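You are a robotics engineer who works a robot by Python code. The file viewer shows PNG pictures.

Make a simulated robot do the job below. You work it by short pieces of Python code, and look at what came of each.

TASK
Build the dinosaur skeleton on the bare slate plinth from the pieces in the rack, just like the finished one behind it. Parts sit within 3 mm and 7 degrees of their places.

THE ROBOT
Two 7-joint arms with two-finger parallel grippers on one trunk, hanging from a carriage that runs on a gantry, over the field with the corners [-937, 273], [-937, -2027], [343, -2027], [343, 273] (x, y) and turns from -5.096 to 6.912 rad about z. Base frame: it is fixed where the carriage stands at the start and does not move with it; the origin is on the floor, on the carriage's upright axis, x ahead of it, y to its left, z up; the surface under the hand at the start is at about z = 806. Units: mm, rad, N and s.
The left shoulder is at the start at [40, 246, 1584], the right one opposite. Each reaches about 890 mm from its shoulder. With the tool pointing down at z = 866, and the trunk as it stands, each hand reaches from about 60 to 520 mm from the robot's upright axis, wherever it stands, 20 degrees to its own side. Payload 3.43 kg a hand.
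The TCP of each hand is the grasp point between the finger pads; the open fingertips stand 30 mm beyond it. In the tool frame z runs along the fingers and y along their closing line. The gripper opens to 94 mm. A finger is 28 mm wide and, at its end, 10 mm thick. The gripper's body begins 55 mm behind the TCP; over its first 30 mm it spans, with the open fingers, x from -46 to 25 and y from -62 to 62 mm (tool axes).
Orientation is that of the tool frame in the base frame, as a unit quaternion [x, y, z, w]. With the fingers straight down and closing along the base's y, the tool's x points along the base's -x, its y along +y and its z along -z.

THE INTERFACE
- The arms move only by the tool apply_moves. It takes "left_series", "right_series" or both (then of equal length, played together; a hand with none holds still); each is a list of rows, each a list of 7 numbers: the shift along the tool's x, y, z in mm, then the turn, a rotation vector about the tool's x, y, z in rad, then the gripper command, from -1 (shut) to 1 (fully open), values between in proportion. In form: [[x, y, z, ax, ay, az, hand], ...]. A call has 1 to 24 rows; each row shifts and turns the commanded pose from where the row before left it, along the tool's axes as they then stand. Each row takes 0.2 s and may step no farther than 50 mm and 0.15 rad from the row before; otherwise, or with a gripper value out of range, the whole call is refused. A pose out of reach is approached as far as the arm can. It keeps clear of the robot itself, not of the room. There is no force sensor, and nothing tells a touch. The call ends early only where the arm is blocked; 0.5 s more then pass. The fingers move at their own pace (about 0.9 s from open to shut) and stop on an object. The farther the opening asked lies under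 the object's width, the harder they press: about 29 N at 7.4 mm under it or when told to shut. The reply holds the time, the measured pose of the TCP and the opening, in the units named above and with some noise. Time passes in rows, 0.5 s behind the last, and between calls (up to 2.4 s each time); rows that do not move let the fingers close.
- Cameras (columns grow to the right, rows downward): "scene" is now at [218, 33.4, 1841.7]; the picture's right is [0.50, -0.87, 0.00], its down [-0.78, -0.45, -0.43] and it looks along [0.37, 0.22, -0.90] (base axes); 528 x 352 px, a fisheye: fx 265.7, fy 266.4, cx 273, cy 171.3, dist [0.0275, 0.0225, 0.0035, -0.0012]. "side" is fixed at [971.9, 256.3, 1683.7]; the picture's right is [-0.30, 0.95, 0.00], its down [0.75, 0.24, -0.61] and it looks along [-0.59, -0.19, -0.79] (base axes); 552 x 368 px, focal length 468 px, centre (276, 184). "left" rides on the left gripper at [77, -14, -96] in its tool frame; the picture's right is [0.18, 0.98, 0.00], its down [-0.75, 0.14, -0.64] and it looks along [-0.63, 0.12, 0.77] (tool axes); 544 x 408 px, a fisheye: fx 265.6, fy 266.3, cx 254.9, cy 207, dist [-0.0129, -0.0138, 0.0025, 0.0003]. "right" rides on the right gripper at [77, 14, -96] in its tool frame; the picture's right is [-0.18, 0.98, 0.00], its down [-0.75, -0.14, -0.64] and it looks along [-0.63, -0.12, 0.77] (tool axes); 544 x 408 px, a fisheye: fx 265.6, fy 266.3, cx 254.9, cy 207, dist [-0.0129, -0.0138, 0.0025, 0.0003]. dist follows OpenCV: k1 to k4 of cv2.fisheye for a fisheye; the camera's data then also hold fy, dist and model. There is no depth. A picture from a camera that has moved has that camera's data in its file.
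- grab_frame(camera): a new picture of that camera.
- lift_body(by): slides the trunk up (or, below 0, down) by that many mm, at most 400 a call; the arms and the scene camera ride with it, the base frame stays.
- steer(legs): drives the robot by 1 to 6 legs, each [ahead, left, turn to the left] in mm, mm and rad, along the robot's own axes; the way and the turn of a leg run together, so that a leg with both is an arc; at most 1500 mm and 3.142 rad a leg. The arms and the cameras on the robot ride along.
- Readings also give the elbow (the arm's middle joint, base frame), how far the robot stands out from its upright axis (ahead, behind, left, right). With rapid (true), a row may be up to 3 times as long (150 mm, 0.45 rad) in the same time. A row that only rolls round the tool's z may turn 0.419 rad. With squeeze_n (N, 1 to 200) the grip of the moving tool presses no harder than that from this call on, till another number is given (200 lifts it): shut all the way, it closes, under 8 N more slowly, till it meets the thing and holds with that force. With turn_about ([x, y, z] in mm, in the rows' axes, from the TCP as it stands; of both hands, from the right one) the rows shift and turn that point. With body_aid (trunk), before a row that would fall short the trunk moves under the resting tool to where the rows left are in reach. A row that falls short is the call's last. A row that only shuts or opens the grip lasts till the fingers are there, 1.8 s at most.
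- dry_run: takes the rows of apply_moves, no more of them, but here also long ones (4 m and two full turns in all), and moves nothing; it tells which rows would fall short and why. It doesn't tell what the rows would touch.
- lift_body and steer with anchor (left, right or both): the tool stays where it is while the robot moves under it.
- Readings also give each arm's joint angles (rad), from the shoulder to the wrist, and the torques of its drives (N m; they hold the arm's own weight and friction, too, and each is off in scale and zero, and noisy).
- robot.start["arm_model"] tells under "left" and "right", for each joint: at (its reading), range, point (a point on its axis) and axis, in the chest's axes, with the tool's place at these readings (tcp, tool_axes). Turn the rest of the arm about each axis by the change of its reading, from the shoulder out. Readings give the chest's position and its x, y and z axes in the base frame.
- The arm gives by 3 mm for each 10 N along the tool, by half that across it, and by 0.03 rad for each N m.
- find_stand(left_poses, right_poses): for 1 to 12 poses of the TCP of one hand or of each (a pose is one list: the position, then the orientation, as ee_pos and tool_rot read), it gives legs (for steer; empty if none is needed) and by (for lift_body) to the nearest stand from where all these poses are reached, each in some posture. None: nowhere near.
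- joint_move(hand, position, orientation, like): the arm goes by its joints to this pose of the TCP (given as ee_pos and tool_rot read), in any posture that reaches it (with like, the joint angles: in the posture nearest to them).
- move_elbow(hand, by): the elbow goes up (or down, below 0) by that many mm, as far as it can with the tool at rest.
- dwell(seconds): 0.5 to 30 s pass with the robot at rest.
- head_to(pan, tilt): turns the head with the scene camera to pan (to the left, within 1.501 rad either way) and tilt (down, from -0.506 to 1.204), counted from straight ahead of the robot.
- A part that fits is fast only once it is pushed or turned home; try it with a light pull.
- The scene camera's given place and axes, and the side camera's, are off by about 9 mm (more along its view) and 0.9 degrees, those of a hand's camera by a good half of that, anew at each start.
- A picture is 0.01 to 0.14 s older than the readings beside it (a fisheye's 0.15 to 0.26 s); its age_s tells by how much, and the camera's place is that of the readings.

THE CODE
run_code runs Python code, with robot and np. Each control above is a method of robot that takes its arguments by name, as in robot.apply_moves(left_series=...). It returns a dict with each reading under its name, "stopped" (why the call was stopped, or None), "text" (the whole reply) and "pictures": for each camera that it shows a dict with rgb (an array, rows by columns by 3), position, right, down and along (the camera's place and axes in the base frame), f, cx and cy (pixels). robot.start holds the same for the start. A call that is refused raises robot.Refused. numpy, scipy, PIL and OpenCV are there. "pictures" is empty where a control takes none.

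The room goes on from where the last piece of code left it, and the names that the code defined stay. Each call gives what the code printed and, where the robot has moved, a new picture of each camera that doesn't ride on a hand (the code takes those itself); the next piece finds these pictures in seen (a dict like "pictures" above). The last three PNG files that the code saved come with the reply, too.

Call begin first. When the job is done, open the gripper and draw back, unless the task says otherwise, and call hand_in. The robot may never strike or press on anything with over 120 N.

Request:
begin()

```text
The code runs in /workdir/runs/start0.
t: 0.0
left_ee_pos: [470.9, 447.1, 1103.6]
left_tool_rot: [0.0, 1.0, 0.0, 0.0]
left_width: 93.9
left_joint angles: [0.237, 0.094, 0.466, 1.487, -0.141, -1.742, -0.333]
left_joint torques: [13.82, 6.48, 0.24, 8.65, 0.03, -0.1, -0.05]
left_elbow: [148.5, 293.0, 1263.7]
right_ee_pos: [463.0, -7.7, 1160.3]
right_tool_rot: [0.0, 1.0, 0.0, 0.0]
right_width: 93.8
right_joint angles: [0.284, -0.127, -0.543, 1.569, 0.133, -1.88, 0.428]
right_joint torques: [18.34, -9.3, 0.89, 11.58, -0.03, -0.13, 0.0]
right_elbow: [160.1, -186.4, 1270.3]
trunk travel left (down, up): [-737.0, 44.0]
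robot x, y, heading: [0.1, -2.3, 0.002]
stands out: [521.0, 94.0, 509.0, 310.0]
chest position: [-0.0, 0.1, 1583.5]
chest axes: [[1.0, 0.0, 0.0], [0.0, 1.0, 0.0], [0.0, 0.0, 1.0]]
head pan, tilt: [0.522, 1.124]
at 0 s; pictures: scene, side
```

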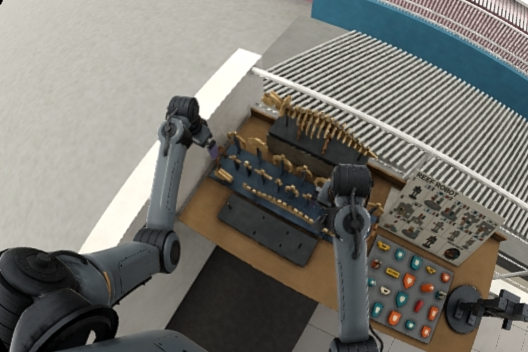

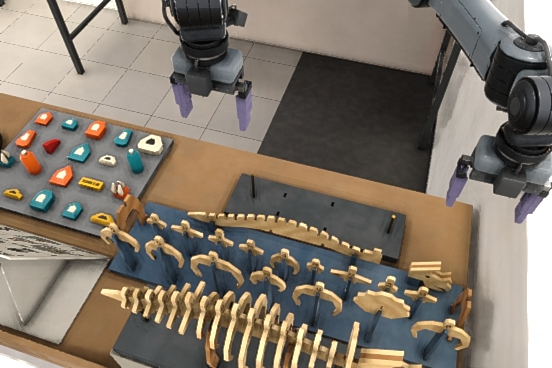

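```python
import numpy as np, cv2
from PIL import Image
print(robot.start.keys())
print(robot.start['arm_model'])
def save(p,name,scale=2,crop=None):
    im=Image.fromarray(p['rgb'] if isinstance(p,dict) else p)
    if crop: im=im.crop(crop)
    im=im.resize((int(im.width*scale),int(im.height*scale)),Image.LANCZOS)
    im.save(name)
r=robot.grab_frame(camera='left'); print(r.keys()); 
L=r['pictures']['left']; print({k:v for k,v in L.items() if k!='rgb'})
R=robot.grab_frame(camera='right')['pictures']['right']
S=robot.grab_frame(camera='side')['pictures']['side']
save(L,'L.png');save(R,'R.png');save(S,'S.png',3)
```

```text
dict_keys(['stopped', 'text', 't', 'left_ee_pos', 'left_tool_rot', 'left_width', 'left_joint angles', 'left_joint torques', 'left_elbow', 'right_ee_pos', 'right_tool_rot', 'right_width', 'right_joint angles', 'right_joint torques', 'right_elbow', 'trunk travel left (down, up)', 'robot x, y, heading', 'stands out', 'chest position', 'chest axes', 'head pan, tilt', 'pictures', 'arm_model'])
{'left': {'at': [0.23719, 0.0939, 0.46548, 1.4865, -0.1419, -1.74166, -0.33353], 'range': [[-1.15192, 2.96706], [-0.40143, 2.56563], [-2.56563, 2.56563], [0.03491, 2.51327], [-1.46608, 1.46608], [-2.00713, 2.00713], [-3.00197, 3.00197]], 'point': [[40.0, 173.2, 0.0], [40.0, 246.2, 0.0], [63.8, 255.7, -98.3], [146.1, 291.9, -320.0], [398.9, 421.9, -303.2], [471.7, 447.1, -289.9], [471.7, 447.1, -344.9]], 'axis': [[0.0, -1.0, 0.0], [0.972, 0.0, 0.2349], [-0.2339, -0.0937, 0.9677], [0.4559, -0.8897, 0.024], [-0.1607, -0.0557, 0.9854], [0.3275, -0.9449, 0.0], [0.0, 0.0, 1.0]], 'slides': [False, False, False, False, False, False, False], 'tcp': [471.7, 447.1, -479.9], 'tool_axes': [[-1.0, -0.0001, 0.0], [-0.0001, 1.0, 0.0], [0.0, 0.0, -1.0]]}, 'right': {'at': [0.28379, -0.12723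, -0.54262, 1.56905, 0.13334, -1.87937, 0.42743], 'range': [[-1.15192, 2.96706], [-0.40143, 2.56563], [-2.56563, 2.56563], [0.03491, 2.51327], [-1.46608, 1.46608], [-2.00713, 2.00713], [-3.00197, 3.00197]], 'point': [[40.0, -173.2, 0.0], [40.0, -246.2, 0.0], [68.2, -233.3, -96.8], [159.2, -187.2, -313.1], [395.5, -38.2, -257.7], [463.3, -7.3, -234.0], [463.3, -7.3, -289.0]], 'axis': [[0.0, -1.0, 0.0], [-0.96, 0.0, -0.28], [0.2778, 0.1268, -0.9522], [0.5262, -0.8494, 0.0403], [0.2763, 0.1259, -0.9528], [0.4146, -0.91, 0.0], [0.0, 0.0, -1.0]], 'slides': [False, False, False, False, False, False, False], 'tcp': [463.3, -7.3, -424.0], 'tool_axes': [[-1.0, -0.0001, 0.0], [-0.0001, 1.0, 0.0], [0.0, 0.0, -1.0]]}}
dict_keys(['stopped', 'text', 'taken', 'pictures'])
{'position': array([ 394.6,  432.2, 1199.5]), 'right': array([-1.841e-01,  9.829e-01, -2.000e-04]), 'down': array([0.7535, 0.1412, 0.6422]), 'along': array([ 0.6313,  0.1181, -0.7666]), 'f': 265.6, 'cx': 254.9, 'cy': 207.0, 'fy': 266.3, 'dist': array([-0.0129, -0.0138,  0.0025,  0.0003]), 'model': 'fisheye', 'age_s': 0.176}
at 0 s; pictures: L.png, R.png, S.png
```

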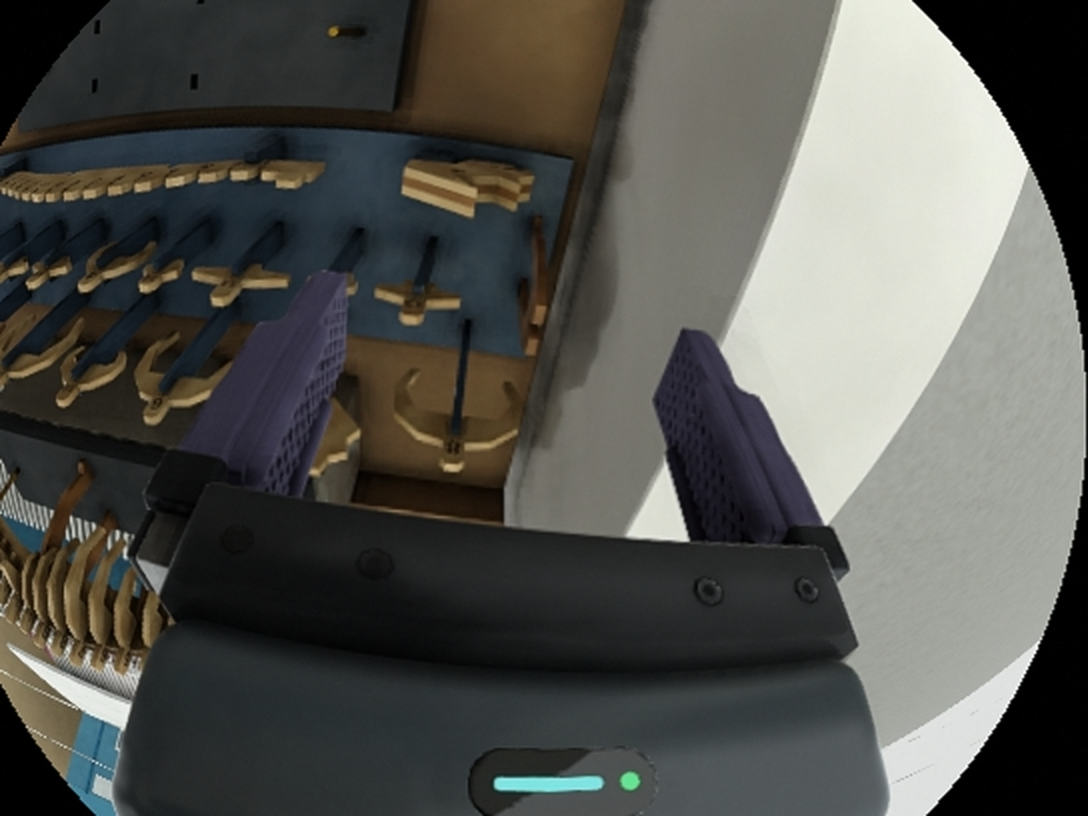

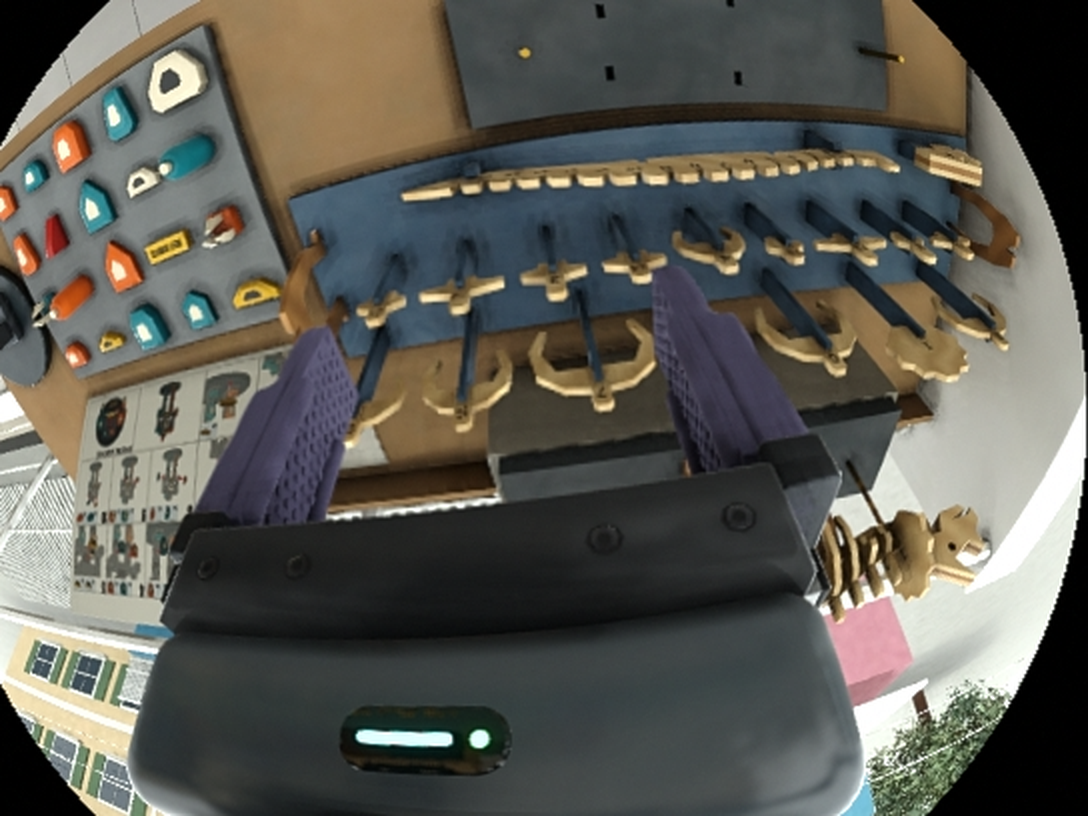

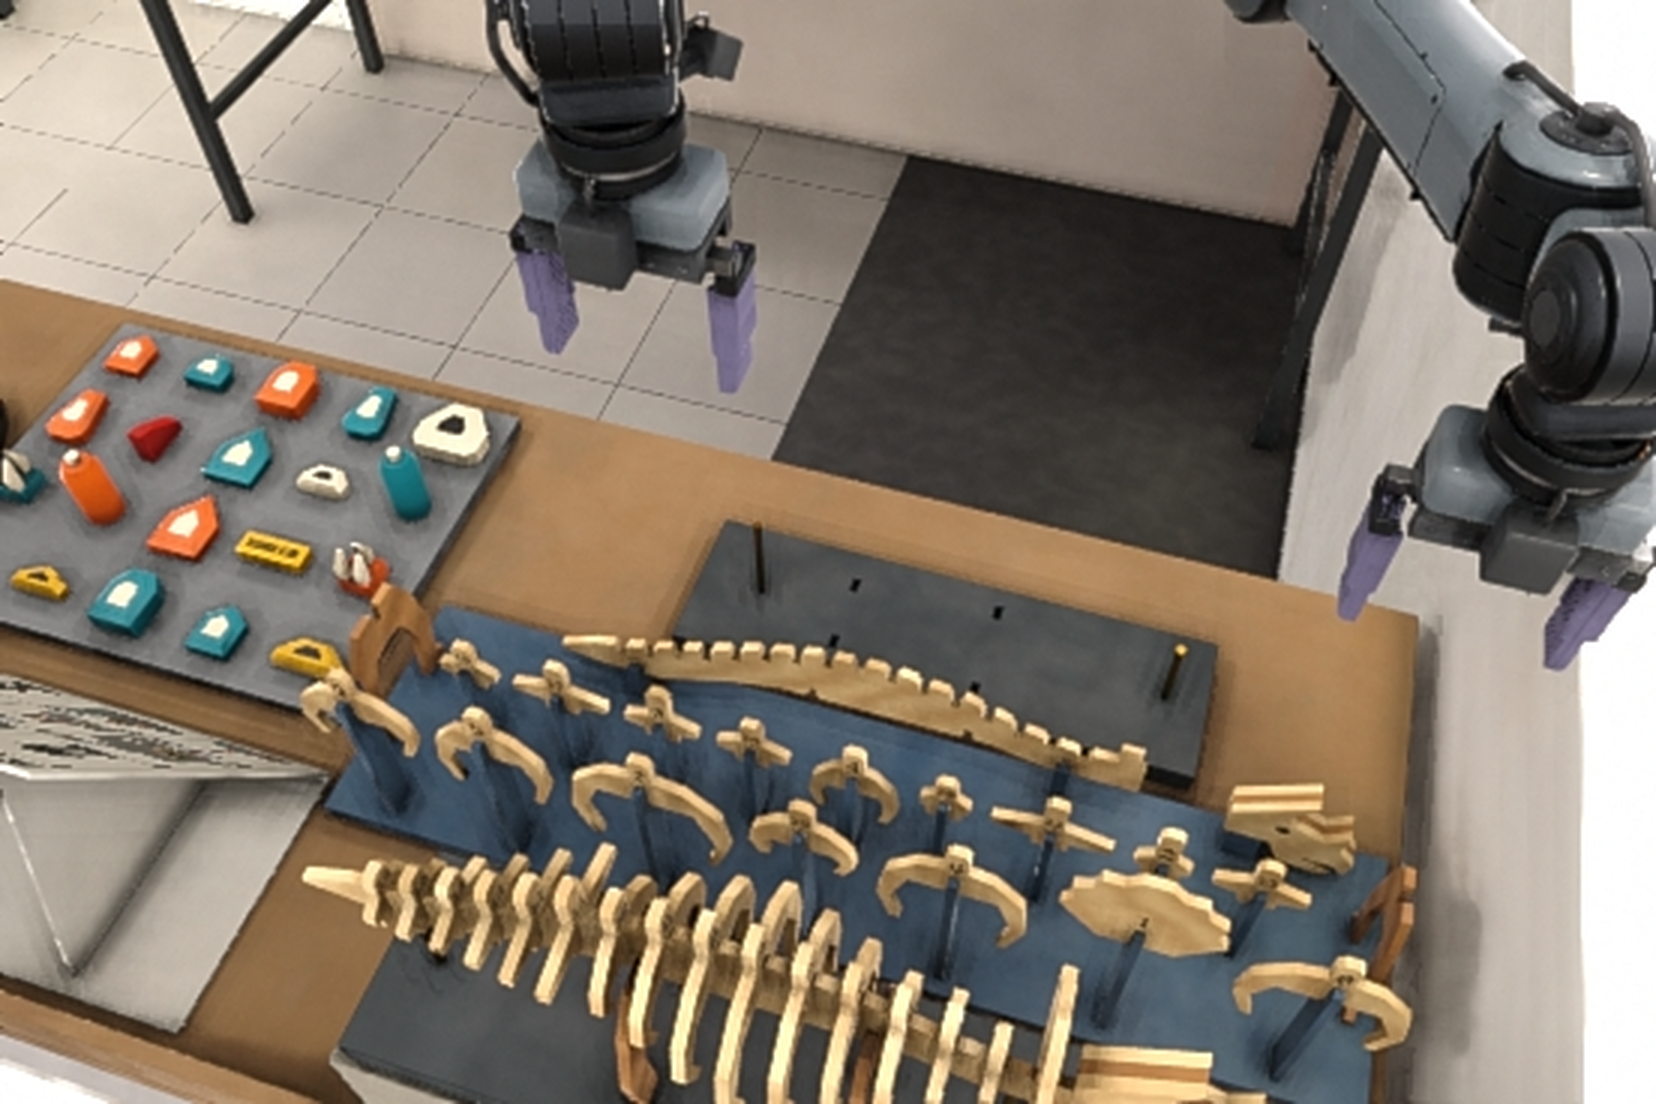

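```python
from scipy.spatial.transform import Rotation as Rot
import time, pickle
def unproj(p,uv):
    uv=np.atleast_2d(np.array(uv,float))
    fx=p['f']; fy=p.get('fy',fx)
    x=(uv[:,0]-p['cx'])/fx; y=(uv[:,1]-p['cy'])/fy
    if p.get('model')=='fisheye':
        k=p['dist']; td=np.hypot(x,y); t=td.copy()
        for i in range(12):
            t2=t*t
            t=t-(t*(1+k[0]*t2+k[1]*t2**2+k[2]*t2**3+k[3]*t2**4)-td)/(1+3*k[0]*t2+5*k[1]*t2**2+7*k[2]*t2**3+9*k[3]*t2**4)
        s=np.sin(t)/np.maximum(td,1e-9)
        d=np.c_[x*s,y*s,np.cos(t)]
    else:
        d=np.c_[x,y,np.ones_like(x)]; d/=np.linalg.norm(d,axis=1)[:,None]
    M=np.array([p['right'],p['down'],p['along']])
    d=d@M
    return d/np.linalg.norm(d,axis=1)[:,None]
def proj(p,X):
    X=np.atleast_2d(np.array(X,float))
    M=np.array([p['right'],p['down'],p['along']])
    c=(X-p['position'])@M.T
    fx=p['f']; fy=p.get('fy',fx)
    if p.get('model')=='fisheye':
        k=p['dist']; r=np.hypot(c[:,0],c[:,1]); t=np.arctan2(r,c[:,2]); t2=t*t
        td=t*(1+k[0]*t2+k[1]*t2**2+k[2]*t2**3+k[3]*t2**4)
        s=td/np.maximum(r,1e-9)
        return np.c_[p['cx']+fx*c[:,0]*s,p['cy']+fy*c[:,1]*s]
    return np.c_[p['cx']+fx*c[:,0]/c[:,2],p['cy']+fy*c[:,1]/c[:,2]]
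def onplane(p,uv,val,ax=2):
    d=unproj(p,uv); o=np.array(p['position'])
    return o+d*((val-o[ax])/d[:,ax])[:,None]
def tri(obs):
    A=np.zeros((3,3));b=np.zeros(3)
    for p,uv in obs:
        d=unproj(p,uv)[0]; Pm=np.eye(3)-np.outer(d,d); A+=Pm;b+=Pm@p['position']
    X=np.linalg.solve(A,b)
    return X,[float(np.linalg.norm(proj(p,X)[0]-uv)) for p,uv in obs]
np.set_printoptions(precision=2,suppress=True,linewidth=160)
for n,r_,s_ in [('post1 top',(524,52),(757,526)),('post2 top',(901,59),(1181,650)),('slot',(610,73),(833,640)),('slot',(738,78),(975,688)),('tail',(404,197),(566,641)),('rib7',(603,402),(640,760)),('plinthcorner',(471,127),(672,640))]:
    print(n,tri([(R,np.array(r_)/2),(S,np.array(s_)/3)]))
print(onplane(S,np.array([(725,520),(1217,645),(1192,778),(440,607),(327,805),(1416,615),(340,1050)])/3,820))
save(robot.start['pictures']['scene'],'sc.png',5,(190,80,400,280))
```

```text
post1 top (array([391.01,  15.88, 910.13]), [2.0015873303208678, 1.1902462580285673])
post2 top (array([391.29, 319.8 , 885.19]), [2.597533069730483, 2.560452755807776])
slot (array([417.49,  80.15, 831.86]), [2.0977256124353896, 1.5319051357888085])
slot (array([425.73, 188.4 , 828.49]), [2.6531621991170082, 2.2165129258841922])
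tail (array([487.02, -96.45, 850.8 ]), [0.7356850431497893, 0.5622561280921373])
rib7 (array([621.15,  29.14, 972.21]), [1.226952296336073, 1.0016213551264215])
plinthcorner (array([446.63, -34.69, 823.  ]), [1.4116829915492026, 1.0290990901494093])
[[ 324.12  -35.84  820.  ]
 [ 325.83  353.44  820.  ]
 [ 442.77  352.61  820.  ]
 [ 469.45 -211.97  820.  ]
 [ 643.13 -208.06  820.  ]
 [ 252.92  492.54  820.  ]
 [ 788.27 -115.15  820.  ]]
at 0 s; pictures: sc.png
```

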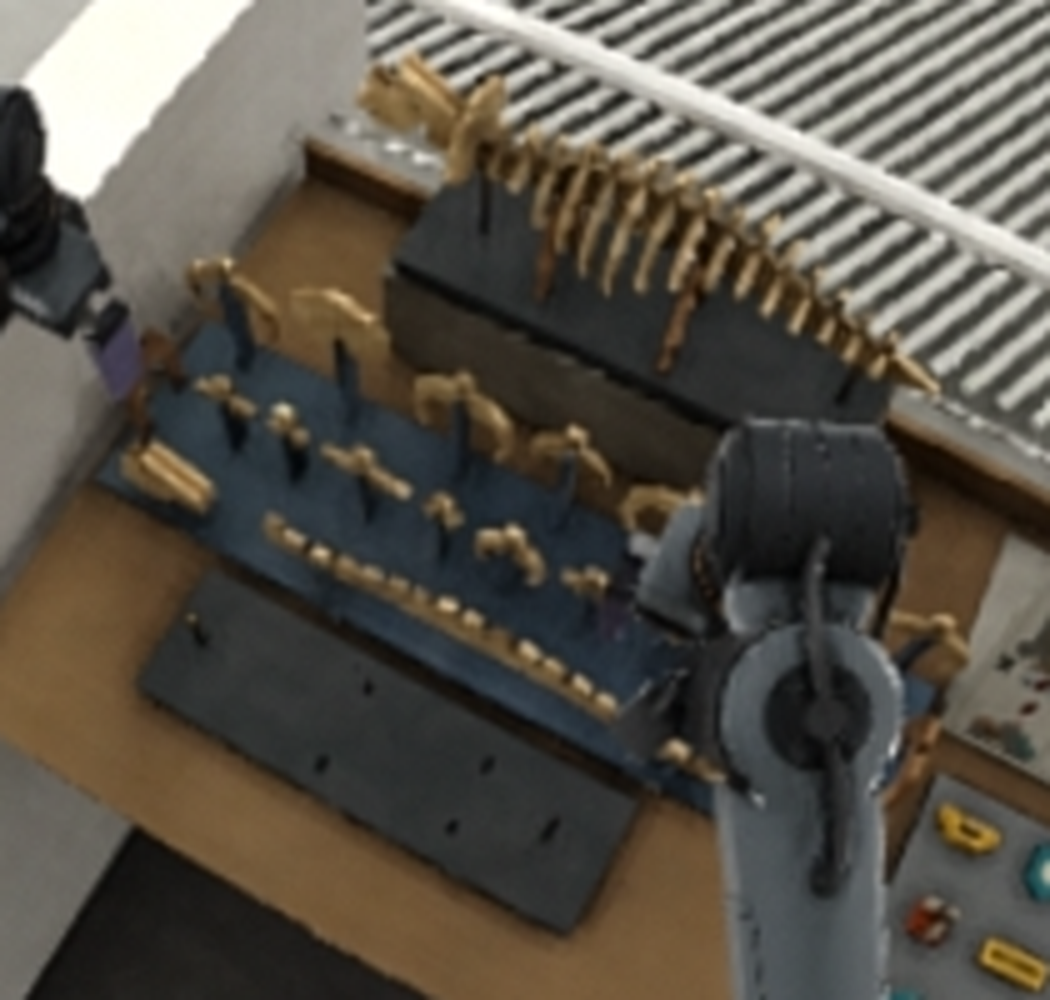

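```python
RD=Rot.from_quat([0,1,0,0])
st={'last':robot.start}
CMD={h:{'p':np.array(robot.start[h+'_ee_pos'],float),'R':RD,'g':1.0} for h in ('left','right')}
def meas(h,r=None):
    r=r or st['last']; return np.array(r[h+'_ee_pos'],float),Rot.from_quat(r[h+'_tool_rot'])
def gw(w): return float(np.clip(w/94*2-1,-1,1))
def mkrows(p0,R0,p1,R1,g,step=40,astep=0.14,n=None):
    rv=(R0.inv()*R1).as_rotvec()
    n=n or max(1,int(np.ceil(max(np.linalg.norm(p1-p0)/step,np.linalg.norm(rv)/astep))))
    rows=[];Rc=R0
    for i in range(n):
        d=Rc.inv().apply((p1-p0)/n)
        rows.append([*map(float,d),*map(float,rv/n),g]); Rc=Rc*Rot.from_rotvec(rv/n)
    return rows
def play(h,rows,**kw):
    for i in range(0,len(rows),24):
        r=robot.apply_moves(**{h+'_series':rows[i:i+24]},**kw); st['last']=r
        if r['stopped']:
            print('STOPPED',r['stopped']); return r
    return r
def go(h,p=None,R=None,g=None,step=40,astep=0.14,v=True,hold=0,**kw):
    c=CMD[h]; p=c['p'] if p is None else np.array(p,float); R=c['R'] if R is None else R; g=c['g'] if g is None else g
    rows=mkrows(c['p'],c['R'],p,R,g,step,astep)+[[0,0,0,0,0,0,g]]*hold
    r=play(h,rows,**kw)
    c.update(p=p.copy(),R=R,g=g)
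    mp,mR=meas(h)
    if r['stopped']:
        print(r['text']); c.update(p=mp,R=mR); raise RuntimeError('stopped')
    if v: print(h,'at',mp,'err',mp-p,'rot err deg',np.degrees((mR*R.inv()).as_rotvec()),'w',r[h+'_width'],'t',r['t'])
    return r
def ori(yaw=0,pitch=0,roll=0):
    # pitch>0: fingers lean toward the side the camera looks to; yaw about base z
    return Rot.from_euler('z',yaw,degrees=True)*Rot.from_euler('y',-pitch,degrees=True)*Rot.from_euler('x',roll,degrees=True)*RD
PICS={}
def snap(cam,name=None):
    p=robot.grab_frame(camera=cam)['pictures'][cam]
    if cam in CMD:
        p['tp'],p['tR']=meas(cam); p['cp']=CMD[cam]['p'].copy(); p['cR']=CMD[cam]['R']; p['cam']=cam
    if name: PICS[name]=p
    return p
print(robot.dry_run(right_series=mkrows(CMD['right']['p'],RD,np.array([400,100,1050.]),RD,1))['text'])
r=go('right',[400,100,1050]); print(r['text']); print(r['pictures'].keys())
p=snap('right','a1'); save(p['rgb'][::-1,::-1],'a1.png',2.5)
```

```text
right hand would fall short: row 3, 4, 5 (row 3: the arm would meet the robot's body; short by 29.0 mm and 0.0 rad; another posture of the arm reaches the last pose; with body_aid the robot looks for a place from which the rows are in reach)
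right at [ 435.7   38.2 1111.9] err [ 35.7 -61.8  61.9] rot err deg [-0.11  0.    0.  ] w 93.8 t 0.9
t: 0.9
left_ee_pos: [470.8, 447.2, 1103.6]
left_tool_rot: [0.0, 1.0, 0.0, 0.0]
left_width: 93.9
left_joint angles: [0.237, 0.094, 0.464, 1.487, -0.141, -1.742, -0.333]
left_joint torques: [14.2, 5.98, 0.48, 8.4, -0.02, 0.0, -0.01]
left_elbow: [148.5, 293.0, 1263.7]
right_ee_pos: [435.7, 38.2, 1111.9]
right_tool_rot: [0.0, 1.0, -0.001, 0.0]
right_width: 93.8
right_joint angles: [0.248, -0.155, -0.654, 1.461, 0.159, -1.754, 0.513]
right_joint torques: [16.04, -11.01, 0.61, 12.06, 0.05, -0.13, -0.06]
right_elbow: [147.1, -174.7, 1270.7]
right hand out of reach, approached as far as the arm can: row 3 (row 3: the arm would meet the robot's body; short by 30.0 mm and 0.0 rad)
right joints allow a turn about the tool's z of: [3.491, 0.0]
trunk travel left (down, up): [-737.0, 44.0]
robot x, y, heading: [0.1, -2.3, 0.002]
stands out: [521.0, 94.0, 509.0, 312.0]
chest position: [-0.0, 0.1, 1583.5]
chest axes: [[1.0, 0.0, 0.0], [0.0, 1.0, 0.0], [0.0, 0.0, 1.0]]
head pan, tilt: [0.522, 1.124]
dict_keys([])
at 1 s; pictures: scene, side, a1.png
```

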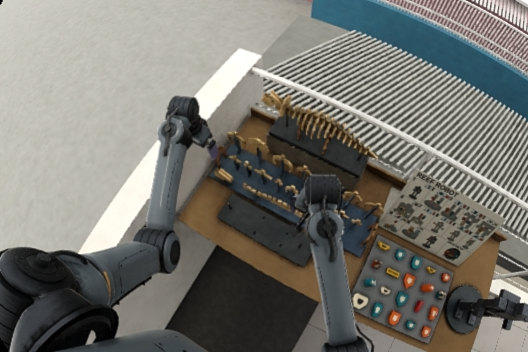

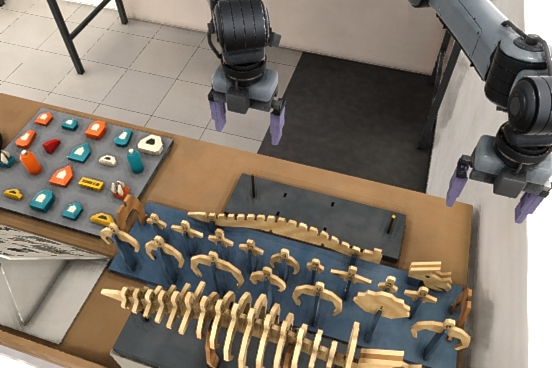

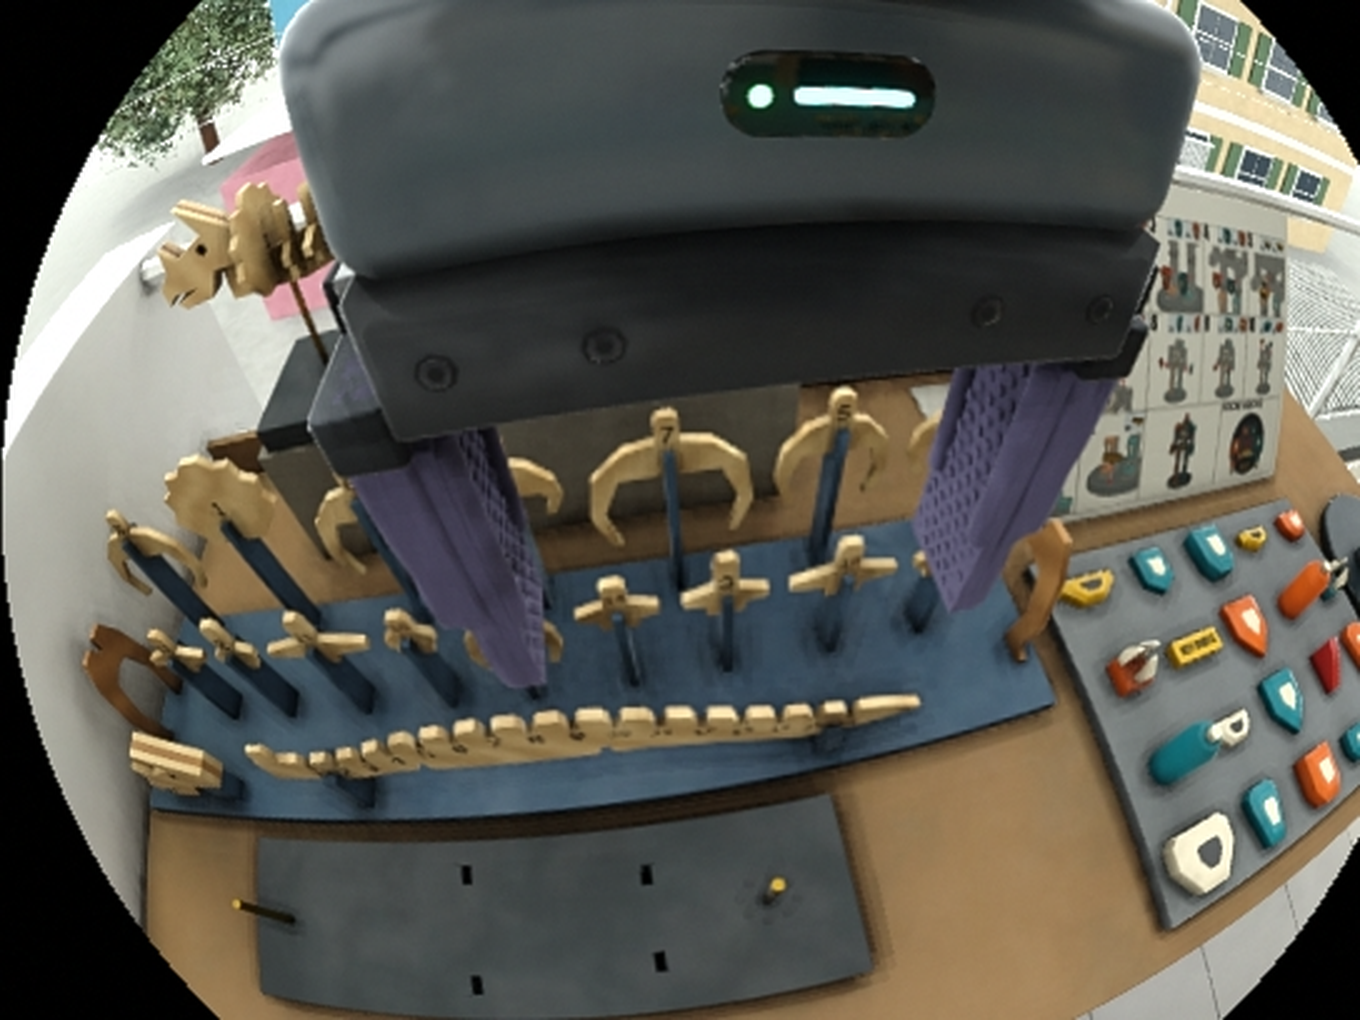

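```python
def play(h,rows,**kw):
    for i in range(0,len(rows),24):
        r=robot.apply_moves(**{h+'_series':rows[i:i+24]},**kw); st['last']=r
        if r['stopped'] or 'out of reach' in r['text']:
            r['bad']=True; return r
    r['bad']=False
    return r
def go(h,p=None,R=None,g=None,step=40,astep=0.14,v=True,hold=0,check=True,**kw):
    c=CMD[h]; p=c['p'] if p is None else np.array(p,float); R=c['R'] if R is None else R; g=c['g'] if g is None else g
    rows=mkrows(c['p'],c['R'],p,R,g,step,astep)+[[0,0,0,0,0,0,g]]*hold
    if check and len(rows)<=24 and (np.linalg.norm(p-c['p'])>8 or (R*c['R'].inv()).magnitude()>0.05):
        t=robot.dry_run(**{h+'_series':rows})['text']
        if 'fall short' in t and 'would fall short:' in t:
            raise RuntimeError('dry: '+t)
    r=play(h,rows,**kw)
    c.update(p=p.copy(),R=R,g=g)
    mp,mR=meas(h)
    if r['bad']:
        print(r['text']); c.update(p=mp,R=mR); raise RuntimeError('stopped')
    if v: print(h,'at',mp,'err',mp-p,'rot err deg',np.degrees((mR*R.inv()).as_rotvec()),'w',r[h+'_width'],'t',r['t'])
    return r
CMD['right']['p']=meas('right')[0]
sc=robot.start['pictures']['scene']
def yz(p,uv):
    d=unproj(p,uv)[0]; return np.array(p['position'])[1:], d[1:]
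def isect(a,b):
    t=np.linalg.solve(np.c_[a[1],-b[1]],b[0]-a[0]); return a[0]+t[0]*a[1]
for uv in [(160,140),(239,48),(80,248)]:
  print('wall top inner edge y,z',isect(yz(sc,uv),yz(L,(740/2,300/2))))
print(onplane(L,[(570/2,220/2),(620/2,20/2)],806))
print(robot.dry_run(left_series=mkrows(CMD['left']['p'],RD,np.array([400,200,1100.]),RD,1)))
```

```text
wall top inner edge y,z [  91.86 1766.99]
wall top inner edge y,z [  85.38 1777.79]
wall top inner edge y,z [  91.28 1767.96]
[[518.89 502.61 806.  ]
 [356.76 502.45 806.  ]]
{'stopped': None, 'text': "left hand would fall short: row 4, 5, 6, 7 (row 4: the arm would meet the robot's body; short by 34.0 mm and 0.0 rad; another posture of the arm reaches the last pose; with body_aid the robot looks for a place from which the rows are in reach)", 'left hand would fall short': "row 4, 5, 6, 7 (row 4: the arm would meet the robot's body; short by 34.0 mm and 0.0 rad; another posture of the arm reaches the last pose; with body_aid the robot looks for a place from which the rows are in reach)", 'pictures': {}}
at 1 s; pictures: scene, side
```

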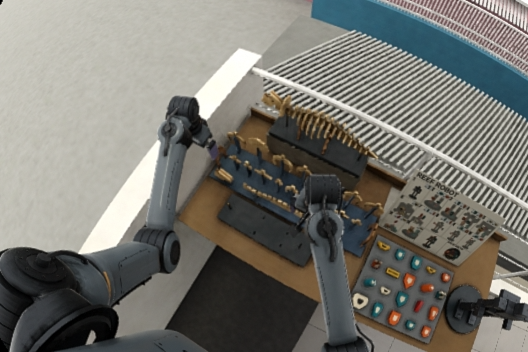

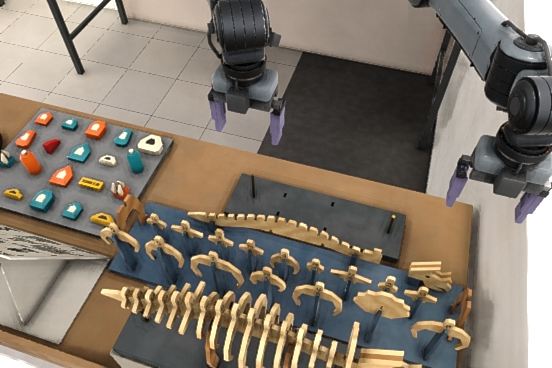

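```python
for y in (500,510,530,560):
  print(y,onplane(L,[(370,150)],y,1),onplane(sc,[(160,140),(239,48),(80,248)],y,1)[:,[0,2]].ravel(), onplane(S,[(524,20),(521,360)],y,1)[:,[0,2]].ravel())
AM=robot.start['arm_model']
def fk(h,q,full=False):
    m=AM[h]; Rr=np.eye(3); t=np.zeros(3); pts=[]
    for i in range(7):
        a=np.array(m['axis'][i]);a/=np.linalg.norm(a); p=np.array(m['point'][i])
        pts.append(Rr@p+t)
        Ri=Rot.from_rotvec(a*(q[i]-m['at'][i])).as_matrix()
        t=Rr@(p-Ri@p)+t; Rr=Rr@Ri
    P=Rr@np.array(m['tcp'])+t; Rm=Rr@np.array(m['tool_axes']).T
    return (P,Rm,np.array(pts)) if full else (P,Rm)
r=st['last']
print(fk('right',r['right_joint angles'],True), r['right_ee_pos'], r['chest position'])
save(S,'S.png',3,(400,0,552,368))
save(sc,'sc.png',3,(40,20,300,352))
```

```text
500 [[ 440.03  500.   1086.45]] [ 391.38 1245.37  798.3  1268.     23.83 1247.19] [ -77.82 1088.23  691.84 1065.86]
510 [[ 446.73  510.   1069.78]] [ 395.1  1232.59  810.74 1255.71   19.66 1234.45] [-120.9  1063.79  680.35 1040.51]
530 [[ 460.13  530.   1036.43]] [ 402.53 1207.03  835.62 1231.12   11.34 1208.96] [-207.05 1014.93  657.36  989.8 ]
560 [[480.24 560.   986.41]] [ 413.68 1168.69  872.93 1194.23   -1.14 1170.74] [-336.27  941.62  622.89  913.74]
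(array([ 435.07,   38.93, -471.38]), array([[-1.,  0.,  0.],
       [ 0.,  1., -0.],
       [-0., -0., -1.]]), array([[  40.  , -173.2 ,    0.  ],
       [  40.  , -246.2 ,    0.  ],
       [  64.62, -230.51,  -97.36],
       [ 145.47, -175.11, -315.5 ],
       [ 367.97,    1.55, -295.55],
       [ 434.96,   39.29, -281.38],
       [ 434.99,   39.18, -336.38]])) [435.7, 38.2, 1111.9] [-0.0, 0.1, 1583.5]
at 1 s; pictures: S.png, sc.png
```

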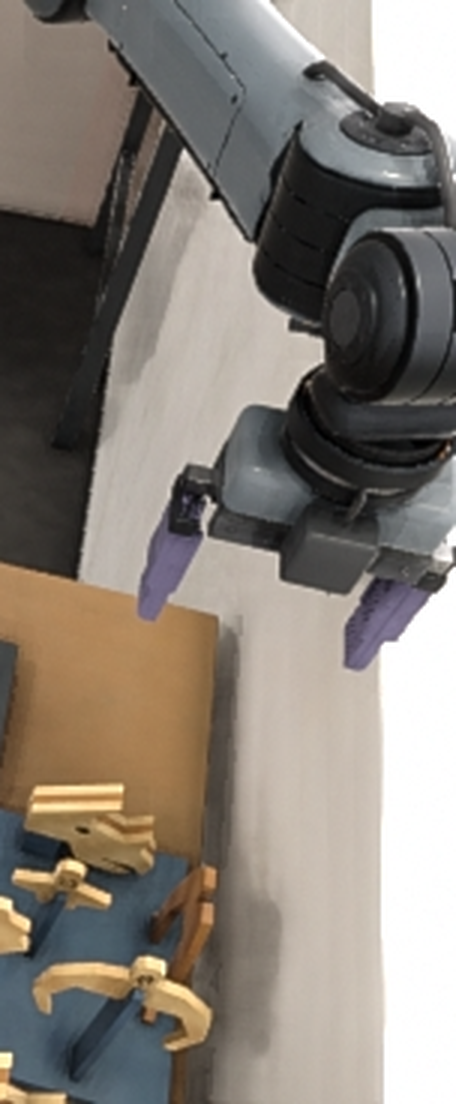

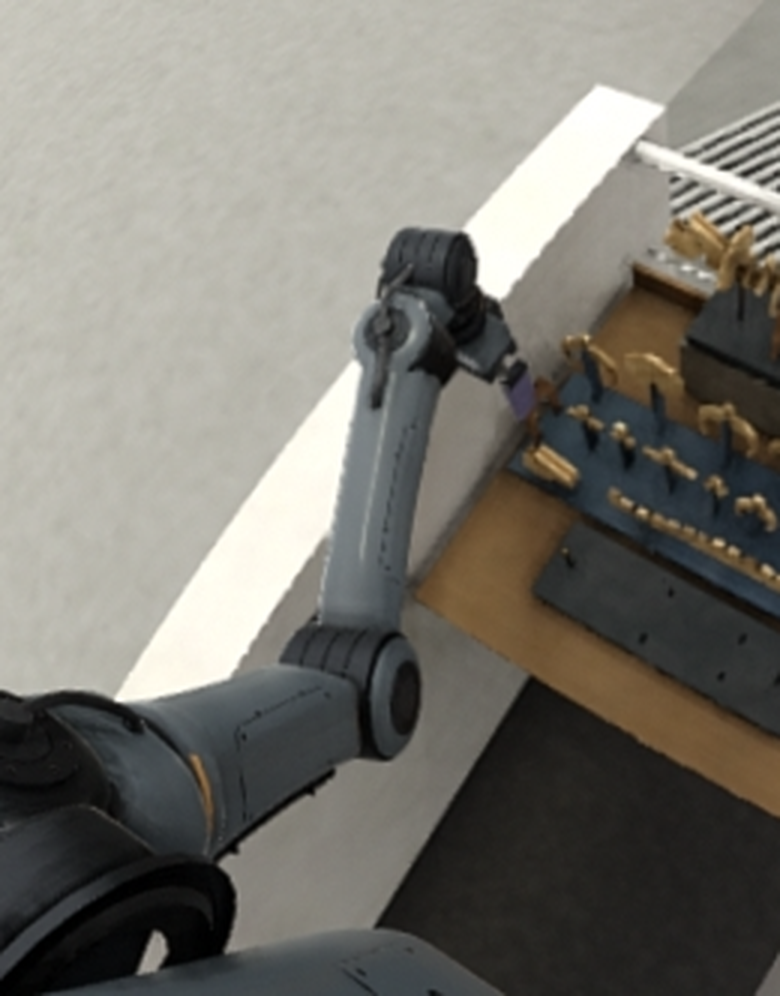

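```python
for y in (510,520,530,540,560,580):
  print(y,onplane(L,[(370,150)],y,1),onplane(sc,[(261.7,55),(148,198)],y,1)[:,[0,2]].ravel(), onplane(S,[(524,20),(527,360)],y,1)[:,[0,2]].ravel())
print('floor edge',onplane(S,[(400+105/3,390/3),(400+80/3,570/3)],0), onplane(sc,[(40+530/3,20+680/3),(40+385/3,20+920/3)],0))
print(robot.move_elbow(hand='right',by=60)['text'])
```

```text
510 [[ 446.73  510.   1069.78]] [ 952.9  1119.92  247.7  1095.22] [-120.9  1063.79  686.56 1059.46]
520 [[ 453.43  520.   1053.1 ]] [ 968.32 1104.77  248.32 1079.55] [-163.97 1039.36  675.31 1034.86]
530 [[ 460.13  530.   1036.43]] [ 983.74 1089.63  248.95 1063.89] [-207.05 1014.93  664.07 1010.25]
540 [[ 466.83  540.   1019.75]] [ 999.16 1074.49  249.57 1048.23] [-250.12  990.49  652.82  985.65]
560 [[480.24 560.   986.41]] [1030.   1044.2   250.81 1016.9 ] [-336.27  941.62  630.33  936.44]
580 [[493.64 580.   953.06]] [1060.83 1013.91  252.06  985.58] [-422.42  892.75  607.83  887.23]
floor edge [[-848.46  513.31   -0.  ]
 [-453.15  516.86    0.  ]] [[ 279.84  524.21    0.  ]
 [-384.88  507.47    0.  ]]
t: 1.9
left_ee_pos: [471.1, 447.2, 1103.8]
left_tool_rot: [0.0, 1.0, 0.0, 0.0]
left_width: 93.9
left_joint angles: [0.237, 0.094, 0.466, 1.485, -0.141, -1.74, -0.333]
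left_joint torques: [14.24, 6.75, 0.3, 8.34, -0.09, -0.02, -0.04]
left_elbow: [148.5, 293.0, 1263.7]
right_ee_pos: [435.8, 38.1, 1112.3]
right_tool_rot: [0.0, 1.0, 0.001, 0.0]
right_width: 93.8
right_joint angles: [0.3, -0.141, -0.782, 1.419, 0.63, -1.766, 0.166]
right_joint torques: [17.6, -10.54, 1.26, 10.85, -0.01, -0.19, 0.04]
right_elbow: [159.6, -177.5, 1272.9]
right hand out of reach, approached as far as the arm can: row 1
trunk travel left (down, up): [-737.0, 44.0]
robot x, y, heading: [0.1, -2.3, 0.002]
stands out: [521.0, 94.0, 509.0, 311.0]
chest position: [0.1, 0.2, 1583.8]
chest axes: [[1.0, 0.0, 0.0001], [0.0, 1.0, 0.0001], [-0.0001, -0.0001, 1.0]]
head pan, tilt: [0.522, 1.124]
at 2 s; pictures: scene, side
```

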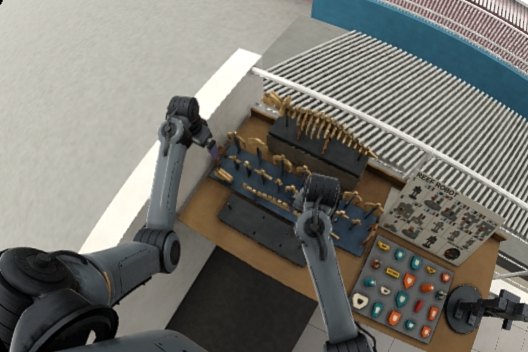

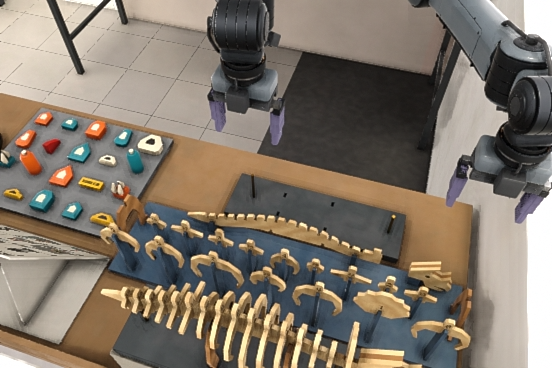

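```python
from scipy.optimize import least_squares
def chest(r=None):
    r=r or st['last']; return np.array(r['chest position'],float),np.array(r['chest axes'],float).T
def ik(h,p,R,q0=None,ey=None,cp=None,w=0.02):
    c,A=chest()
    if cp is not None: c=np.array(cp,float)
    pl=A.T@(np.array(p,float)-c); Rl=A.T@R.as_matrix()
    rg=np.array(AM[h]['range']); q0=np.array(q0 if q0 is not None else st['last'][h+'_joint angles'])
    q0=np.clip(q0,rg[:,0]+.03,rg[:,1]-.03)
    def f(q):
        P,Rm,pts=fk(h,q,True)
        e=[*(P-pl),*(200*Rot.from_matrix(Rm@Rl.T).as_rotvec())]
        e.append(w*(pts[3][1]-ey) if ey is not None else 0)
        e+=list(0.05*(q-q0))
        return np.array(e)
    s=least_squares(f,q0,bounds=(rg[:,0]+.02,rg[:,1]-.02))
    return s.x,np.linalg.norm(s.fun[:6]),fk(h,s.x,True)[2][3]+c
go('left',[440,350,1120])
for cp in ([0,0,1584],[80,0,1500],[100,0,1450]):
  print(cp)
  for h,p in [('left',[385,300,920]),('left',[385,150,940]),('left',[385,20,940]),('left',[625,450,980]),('left',[625,150,980]),('right',[625,30,980]),('right',[385,150,940]),('right',[385,300,920]),('right',[560,-200,900])]:
    s=1 if h=='left' else -1
    q,e,el=ik(h,p,RD,ey=s*260,cp=cp); print(h,p,q,round(e,2),el)
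```

```text
Traceback (most recent call last):
  File "code7", line 19, in <module>
    go('left',[440,350,1120])
    ~~^^^^^^^^^^^^^^^^^^^^^^^
  File "code4", line 15, in go
    raise RuntimeError('dry: '+t)
RuntimeError: dry: left hand would fall short: row 3 (row 3: the arm would meet the robot's body; short by 23.0 mm and 0.0 rad; another posture of the arm reaches the last pose; with body_aid the robot looks for a place from which the rows are in reach)
at 2 s; pictures: scene, side
```

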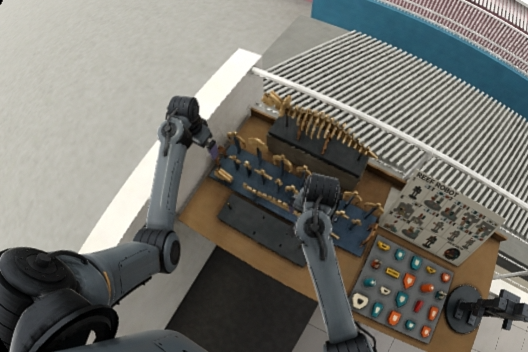

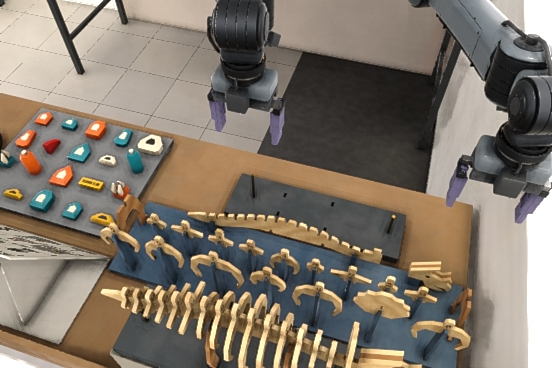

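```python
def dry(h,p,R=None,step=40):
    c=CMD[h]; R=R or c['R']
    rows=mkrows(c['p'],c['R'],np.array(p,float),R,c['g'],step)
    if len(rows)>24: rows=mkrows(c['p'],c['R'],np.array(p,float),R,c['g'],n=24)
    return robot.dry_run(**{h+'_series':rows})['text']
for p in [[470,350,1104],[470,300,1104],[500,300,1104],[530,250,1150],[420,447,1104],[350,447,1104],[470,447,1200],[470,350,1000]]:
    print(p,dry('left',p,step=15)[:150])
for cp in ([0,0,1584],[80,0,1500],[100,0,1450]):
  print(cp)
  for h,p in [('left',[440,350,1120]),('left',[385,300,920]),('left',[385,150,940]),('left',[385,20,940]),('left',[625,450,980]),('left',[625,150,980]),('right',[625,30,980]),('right',[385,150,940]),('right',[385,300,920]),('right',[560,-200,900])]:
    s=1 if h=='left' else -1
    q,e,el=ik(h,p,RD,ey=s*260,cp=cp); print(h,p,q,round(e,2),el)
```

```text
[470, 350, 1104] every row is in reach
[470, 300, 1104] left hand would fall short: row 10 (row 10: the arm would meet the robot's body; short by 14.0 mm and 0.0 rad; another posture of the arm reaches the 
[500, 300, 1104] every row is in reach
[530, 250, 1150] left hand would fall short: row 8, 9, 10, 11, 12, 13, 14, 15 (row 8: the arm would meet the robot's body; short by 7.0 mm and 0.0 rad; another posture
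[420, 447, 1104] every row is in reach
[350, 447, 1104] every row is in reach
[470, 447, 1200] left hand would fall short: row 5, 6, 7 (row 5: the arm would meet the robot's body; short by 7.0 mm and 0.0 rad; another posture of the arm reaches t
[470, 350, 1000] every row is in reach
[0, 0, 1584]
left [440, 350, 1120] [ 0.07  0.02  0.25  1.75 -0.   -1.83 -0.25] 0.0 [  94.23  259.98 1248.42]
left [385, 300, 920] [-0.06  0.03  0.14  1.33 -0.12 -1.28 -0.02] 0.0 [  51.1   259.97 1244.24]
left [385, 150, 940] [-0.03  0.07 -0.29  1.38 -0.24 -1.33  0.52] 0.0 [  61.02  259.91 1244.71]
left [385, 20, 940] [ 0.48  0.12 -1.04  1.04 -0.95 -0.99  1.83] 0.0 [ 210.34  258.53 1289.76]
left [625, 450, 980] [ 0.85  0.25  0.22  0.18  0.   -0.95 -0.34] 33.72 [ 304.34  338.24 1390.61]
left [625, 150, 980] [ 0.85 -0.12 -0.11  0.18 -0.   -0.99  0.16] 16.15 [ 313.76  201.22 1387.08]
right [625, 30, 980] [ 0.84 -0.34 -0.29  0.18 -0.   -0.92  0.44] 52.18 [ 295.22 -125.74 1394.08]
right [385, 150, 940] [ 0.48 -0.38 -0.89  0.51 -0.32 -1.07  1.23] 4.07 [ 198.78  -97.49 1322.47]
right [385, 300, 920] [ 0.47 -0.38 -1.2   0.62 -0.33 -0.81  1.53] 101.61 [ 186.86  -93.09 1318.08]
right [560, -200, 900] [ 0.71 -0.06 -0.07  0.18 -0.   -0.86  0.09] 13.2 [ 284.52 -224.5  1348.5 ]
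[80, 0, 1500]
left [440, 350, 1120] [-0.12 -0.04  0.31  2.18  0.   -1.99 -0.31] 16.33 [ 109.29  243.12 1159.97]
left [385, 300, 920] [-0.26  0.01  0.33  1.76 -1.03 -1.46  0.72] 0.0 [  60.78  259.83 1165.26]
left [385, 150, 940] [-0.27  0.06 -0.16  1.84 -0.74 -1.56  0.91] 0.0 [  58.74  260.43 1165.65]
left [385, 20, 940] [-0.1   0.09 -0.72  1.7   0.09 -1.57  0.64] 0.0 [ 110.6   254.74 1160.02]
left [625, 450, 980] [ 0.9   0.01  0.94  0.65  1.25 -0.84 -1.86] 0.01 [ 397.04  273.61 1304.45]
left [625, 150, 980] [ 0.58  0.06 -0.22  0.95 -1.21 -1.39  1.36] 0.0 [ 330.19  259.71 1232.82]
right [625, 30, 980] [ 0.76 -0.2  -0.54  0.62 -0.85 -1.27  1.35] 0.05 [ 364.86 -162.21 1279.29]
right [385, 150, 940] [ 0.18 -0.21 -0.93  1.24 -0.35 -1.51  1.29] 0.06 [ 197.37 -151.45 1182.58]
right [385, 300, 920] [ 0.36 -0.38 -1.18  0.89 -0.4  -1.14  1.6 ] 57.5 [ 239.32  -93.29 1220.53]
right [560, -200, 900] [ 0.2   0.05 -0.1   1.23 -0.45 -1.41  0.54] 0.0 [ 218.93 -259.92 1174.82]
[100, 0, 1450]
left [440, 350, 1120] [-0.19 -0.06  0.33  2.36  0.   -1.99 -0.33] 40.42 [ 106.75  235.2  1111.59]
left [385, 300, 920] [-0.39  0.04 -0.01  2.01  0.68 -1.62 -0.65] 0.0 [  38.95  259.89 1125.43]
left [385, 150, 940] [-0.38  0.06 -0.24  2.06 -0.3  -1.68  0.55] 0.0 [  42.55  260.03 1124.33]
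left [385, 20, 940] [-0.15  0.1  -0.69  1.89 -0.12 -1.71  0.82] 0.0 [ 114.57  260.04 1111.02]
left [625, 450, 980] [ 0.39  0.15  0.41  1.29 -0.15 -1.71 -0.28] 0.02 [ 292.02  309.39 1152.27]
left [625, 150, 980] [ 0.4  -0.01 -0.45  1.34  0.91 -1.78 -0.48] 0.01 [ 297.04  230.82 1148.59]
right [625, 30, 980] [ 1.12 -0.1  -1.4   0.72 -1.35 -0.45  2.31] 0.09 [ 442.5  -180.3  1309.03]
right [385, 150, 940] [ 0.12 -0.18 -1.02  1.45  0.07 -1.67  0.96] 0.05 [ 194.81 -158.59 1125.9 ]
right [385, 300, 920] [ 0.3  -0.38 -1.15  1.05 -0.35 -1.33  1.54] 47.82 [ 240.96  -93.63 1163.21]
right [560, -200, 900] [ 0.23  0.04  0.03  1.33 -1.19 -1.54  1.16] 0.0 [ 246.1  -259.77 1127.08]
at 2 s; pictures: scene, side
```

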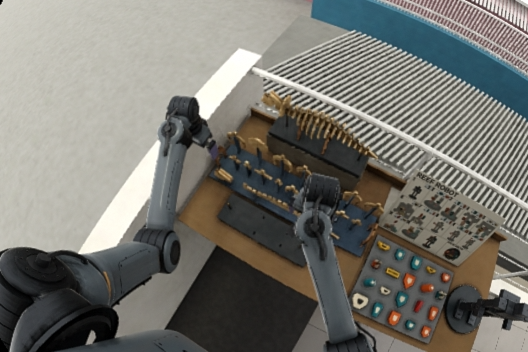

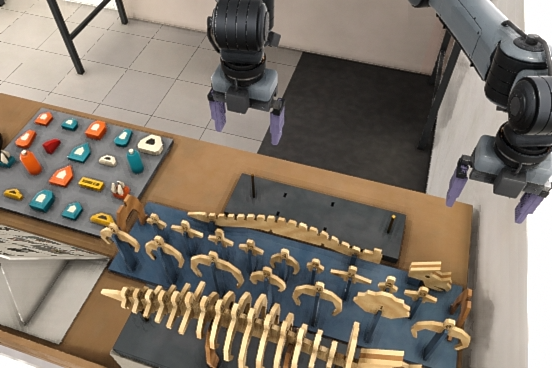

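```python
CMD['right']['p']=meas('right')[0]
go('right',[400,-120,1090])
go('left',[420,330,1040])
def show(p,name,scale=2.5,crop=None):
    save(np.ascontiguousarray(p['rgb'][::-1,::-1]),name,scale,crop)
robot.dwell(seconds=0.5)
p=snap('left','b1'); show(p,'b1.png')
print(st['last']['text'])
```

```text
right at [ 399.9 -118.5 1092.4] err [-0.1  1.5  2.4] rot err deg [ 0.11 -0.11  0.11] w 93.8 t 3.4
left at [ 422.2  329.3 1042.8] err [ 2.2 -0.7  2.8] rot err deg [0.11 0.   0.11] w 93.9 t 4.6
t: 4.6
left_ee_pos: [422.2, 329.3, 1042.8]
left_tool_rot: [-0.001, 1.0, 0.001, 0.0]
left_width: 93.9
left_joint angles: [-0.007, -0.003, 0.232, 1.628, -0.082, -1.618, -0.15]
left_joint torques: [10.9, 1.54, 0.29, 8.32, -0.1, -0.09, -0.01]
left_elbow: [68.1, 254.3, 1244.5]
right_ee_pos: [400.1, -118.4, 1092.4]
right_tool_rot: [0.0, 1.0, 0.0, 0.0]
right_width: 93.8
right_joint angles: [0.049, 0.11, -0.553, 1.763, 0.599, -1.784, -0.038]
right_joint torques: [12.91, -4.34, 1.52, 11.24, 0.01, -0.02, -0.01]
right_elbow: [84.1, -267.5, 1247.2]
left joints allow a turn about the tool's z of: [4.014, -4.363]
trunk travel left (down, up): [-737.0, 44.0]
robot x, y, heading: [0.1, -2.3, 0.002]
stands out: [468.0, 94.0, 392.0, 334.0]
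chest position: [0.1, 0.2, 1583.8]
chest axes: [[1.0, 0.0, 0.0001], [0.0, 1.0, 0.0002], [-0.0001, -0.0002, 1.0]]
head pan, tilt: [0.522, 1.124]
at 5 s; pictures: scene, side, b1.png
```

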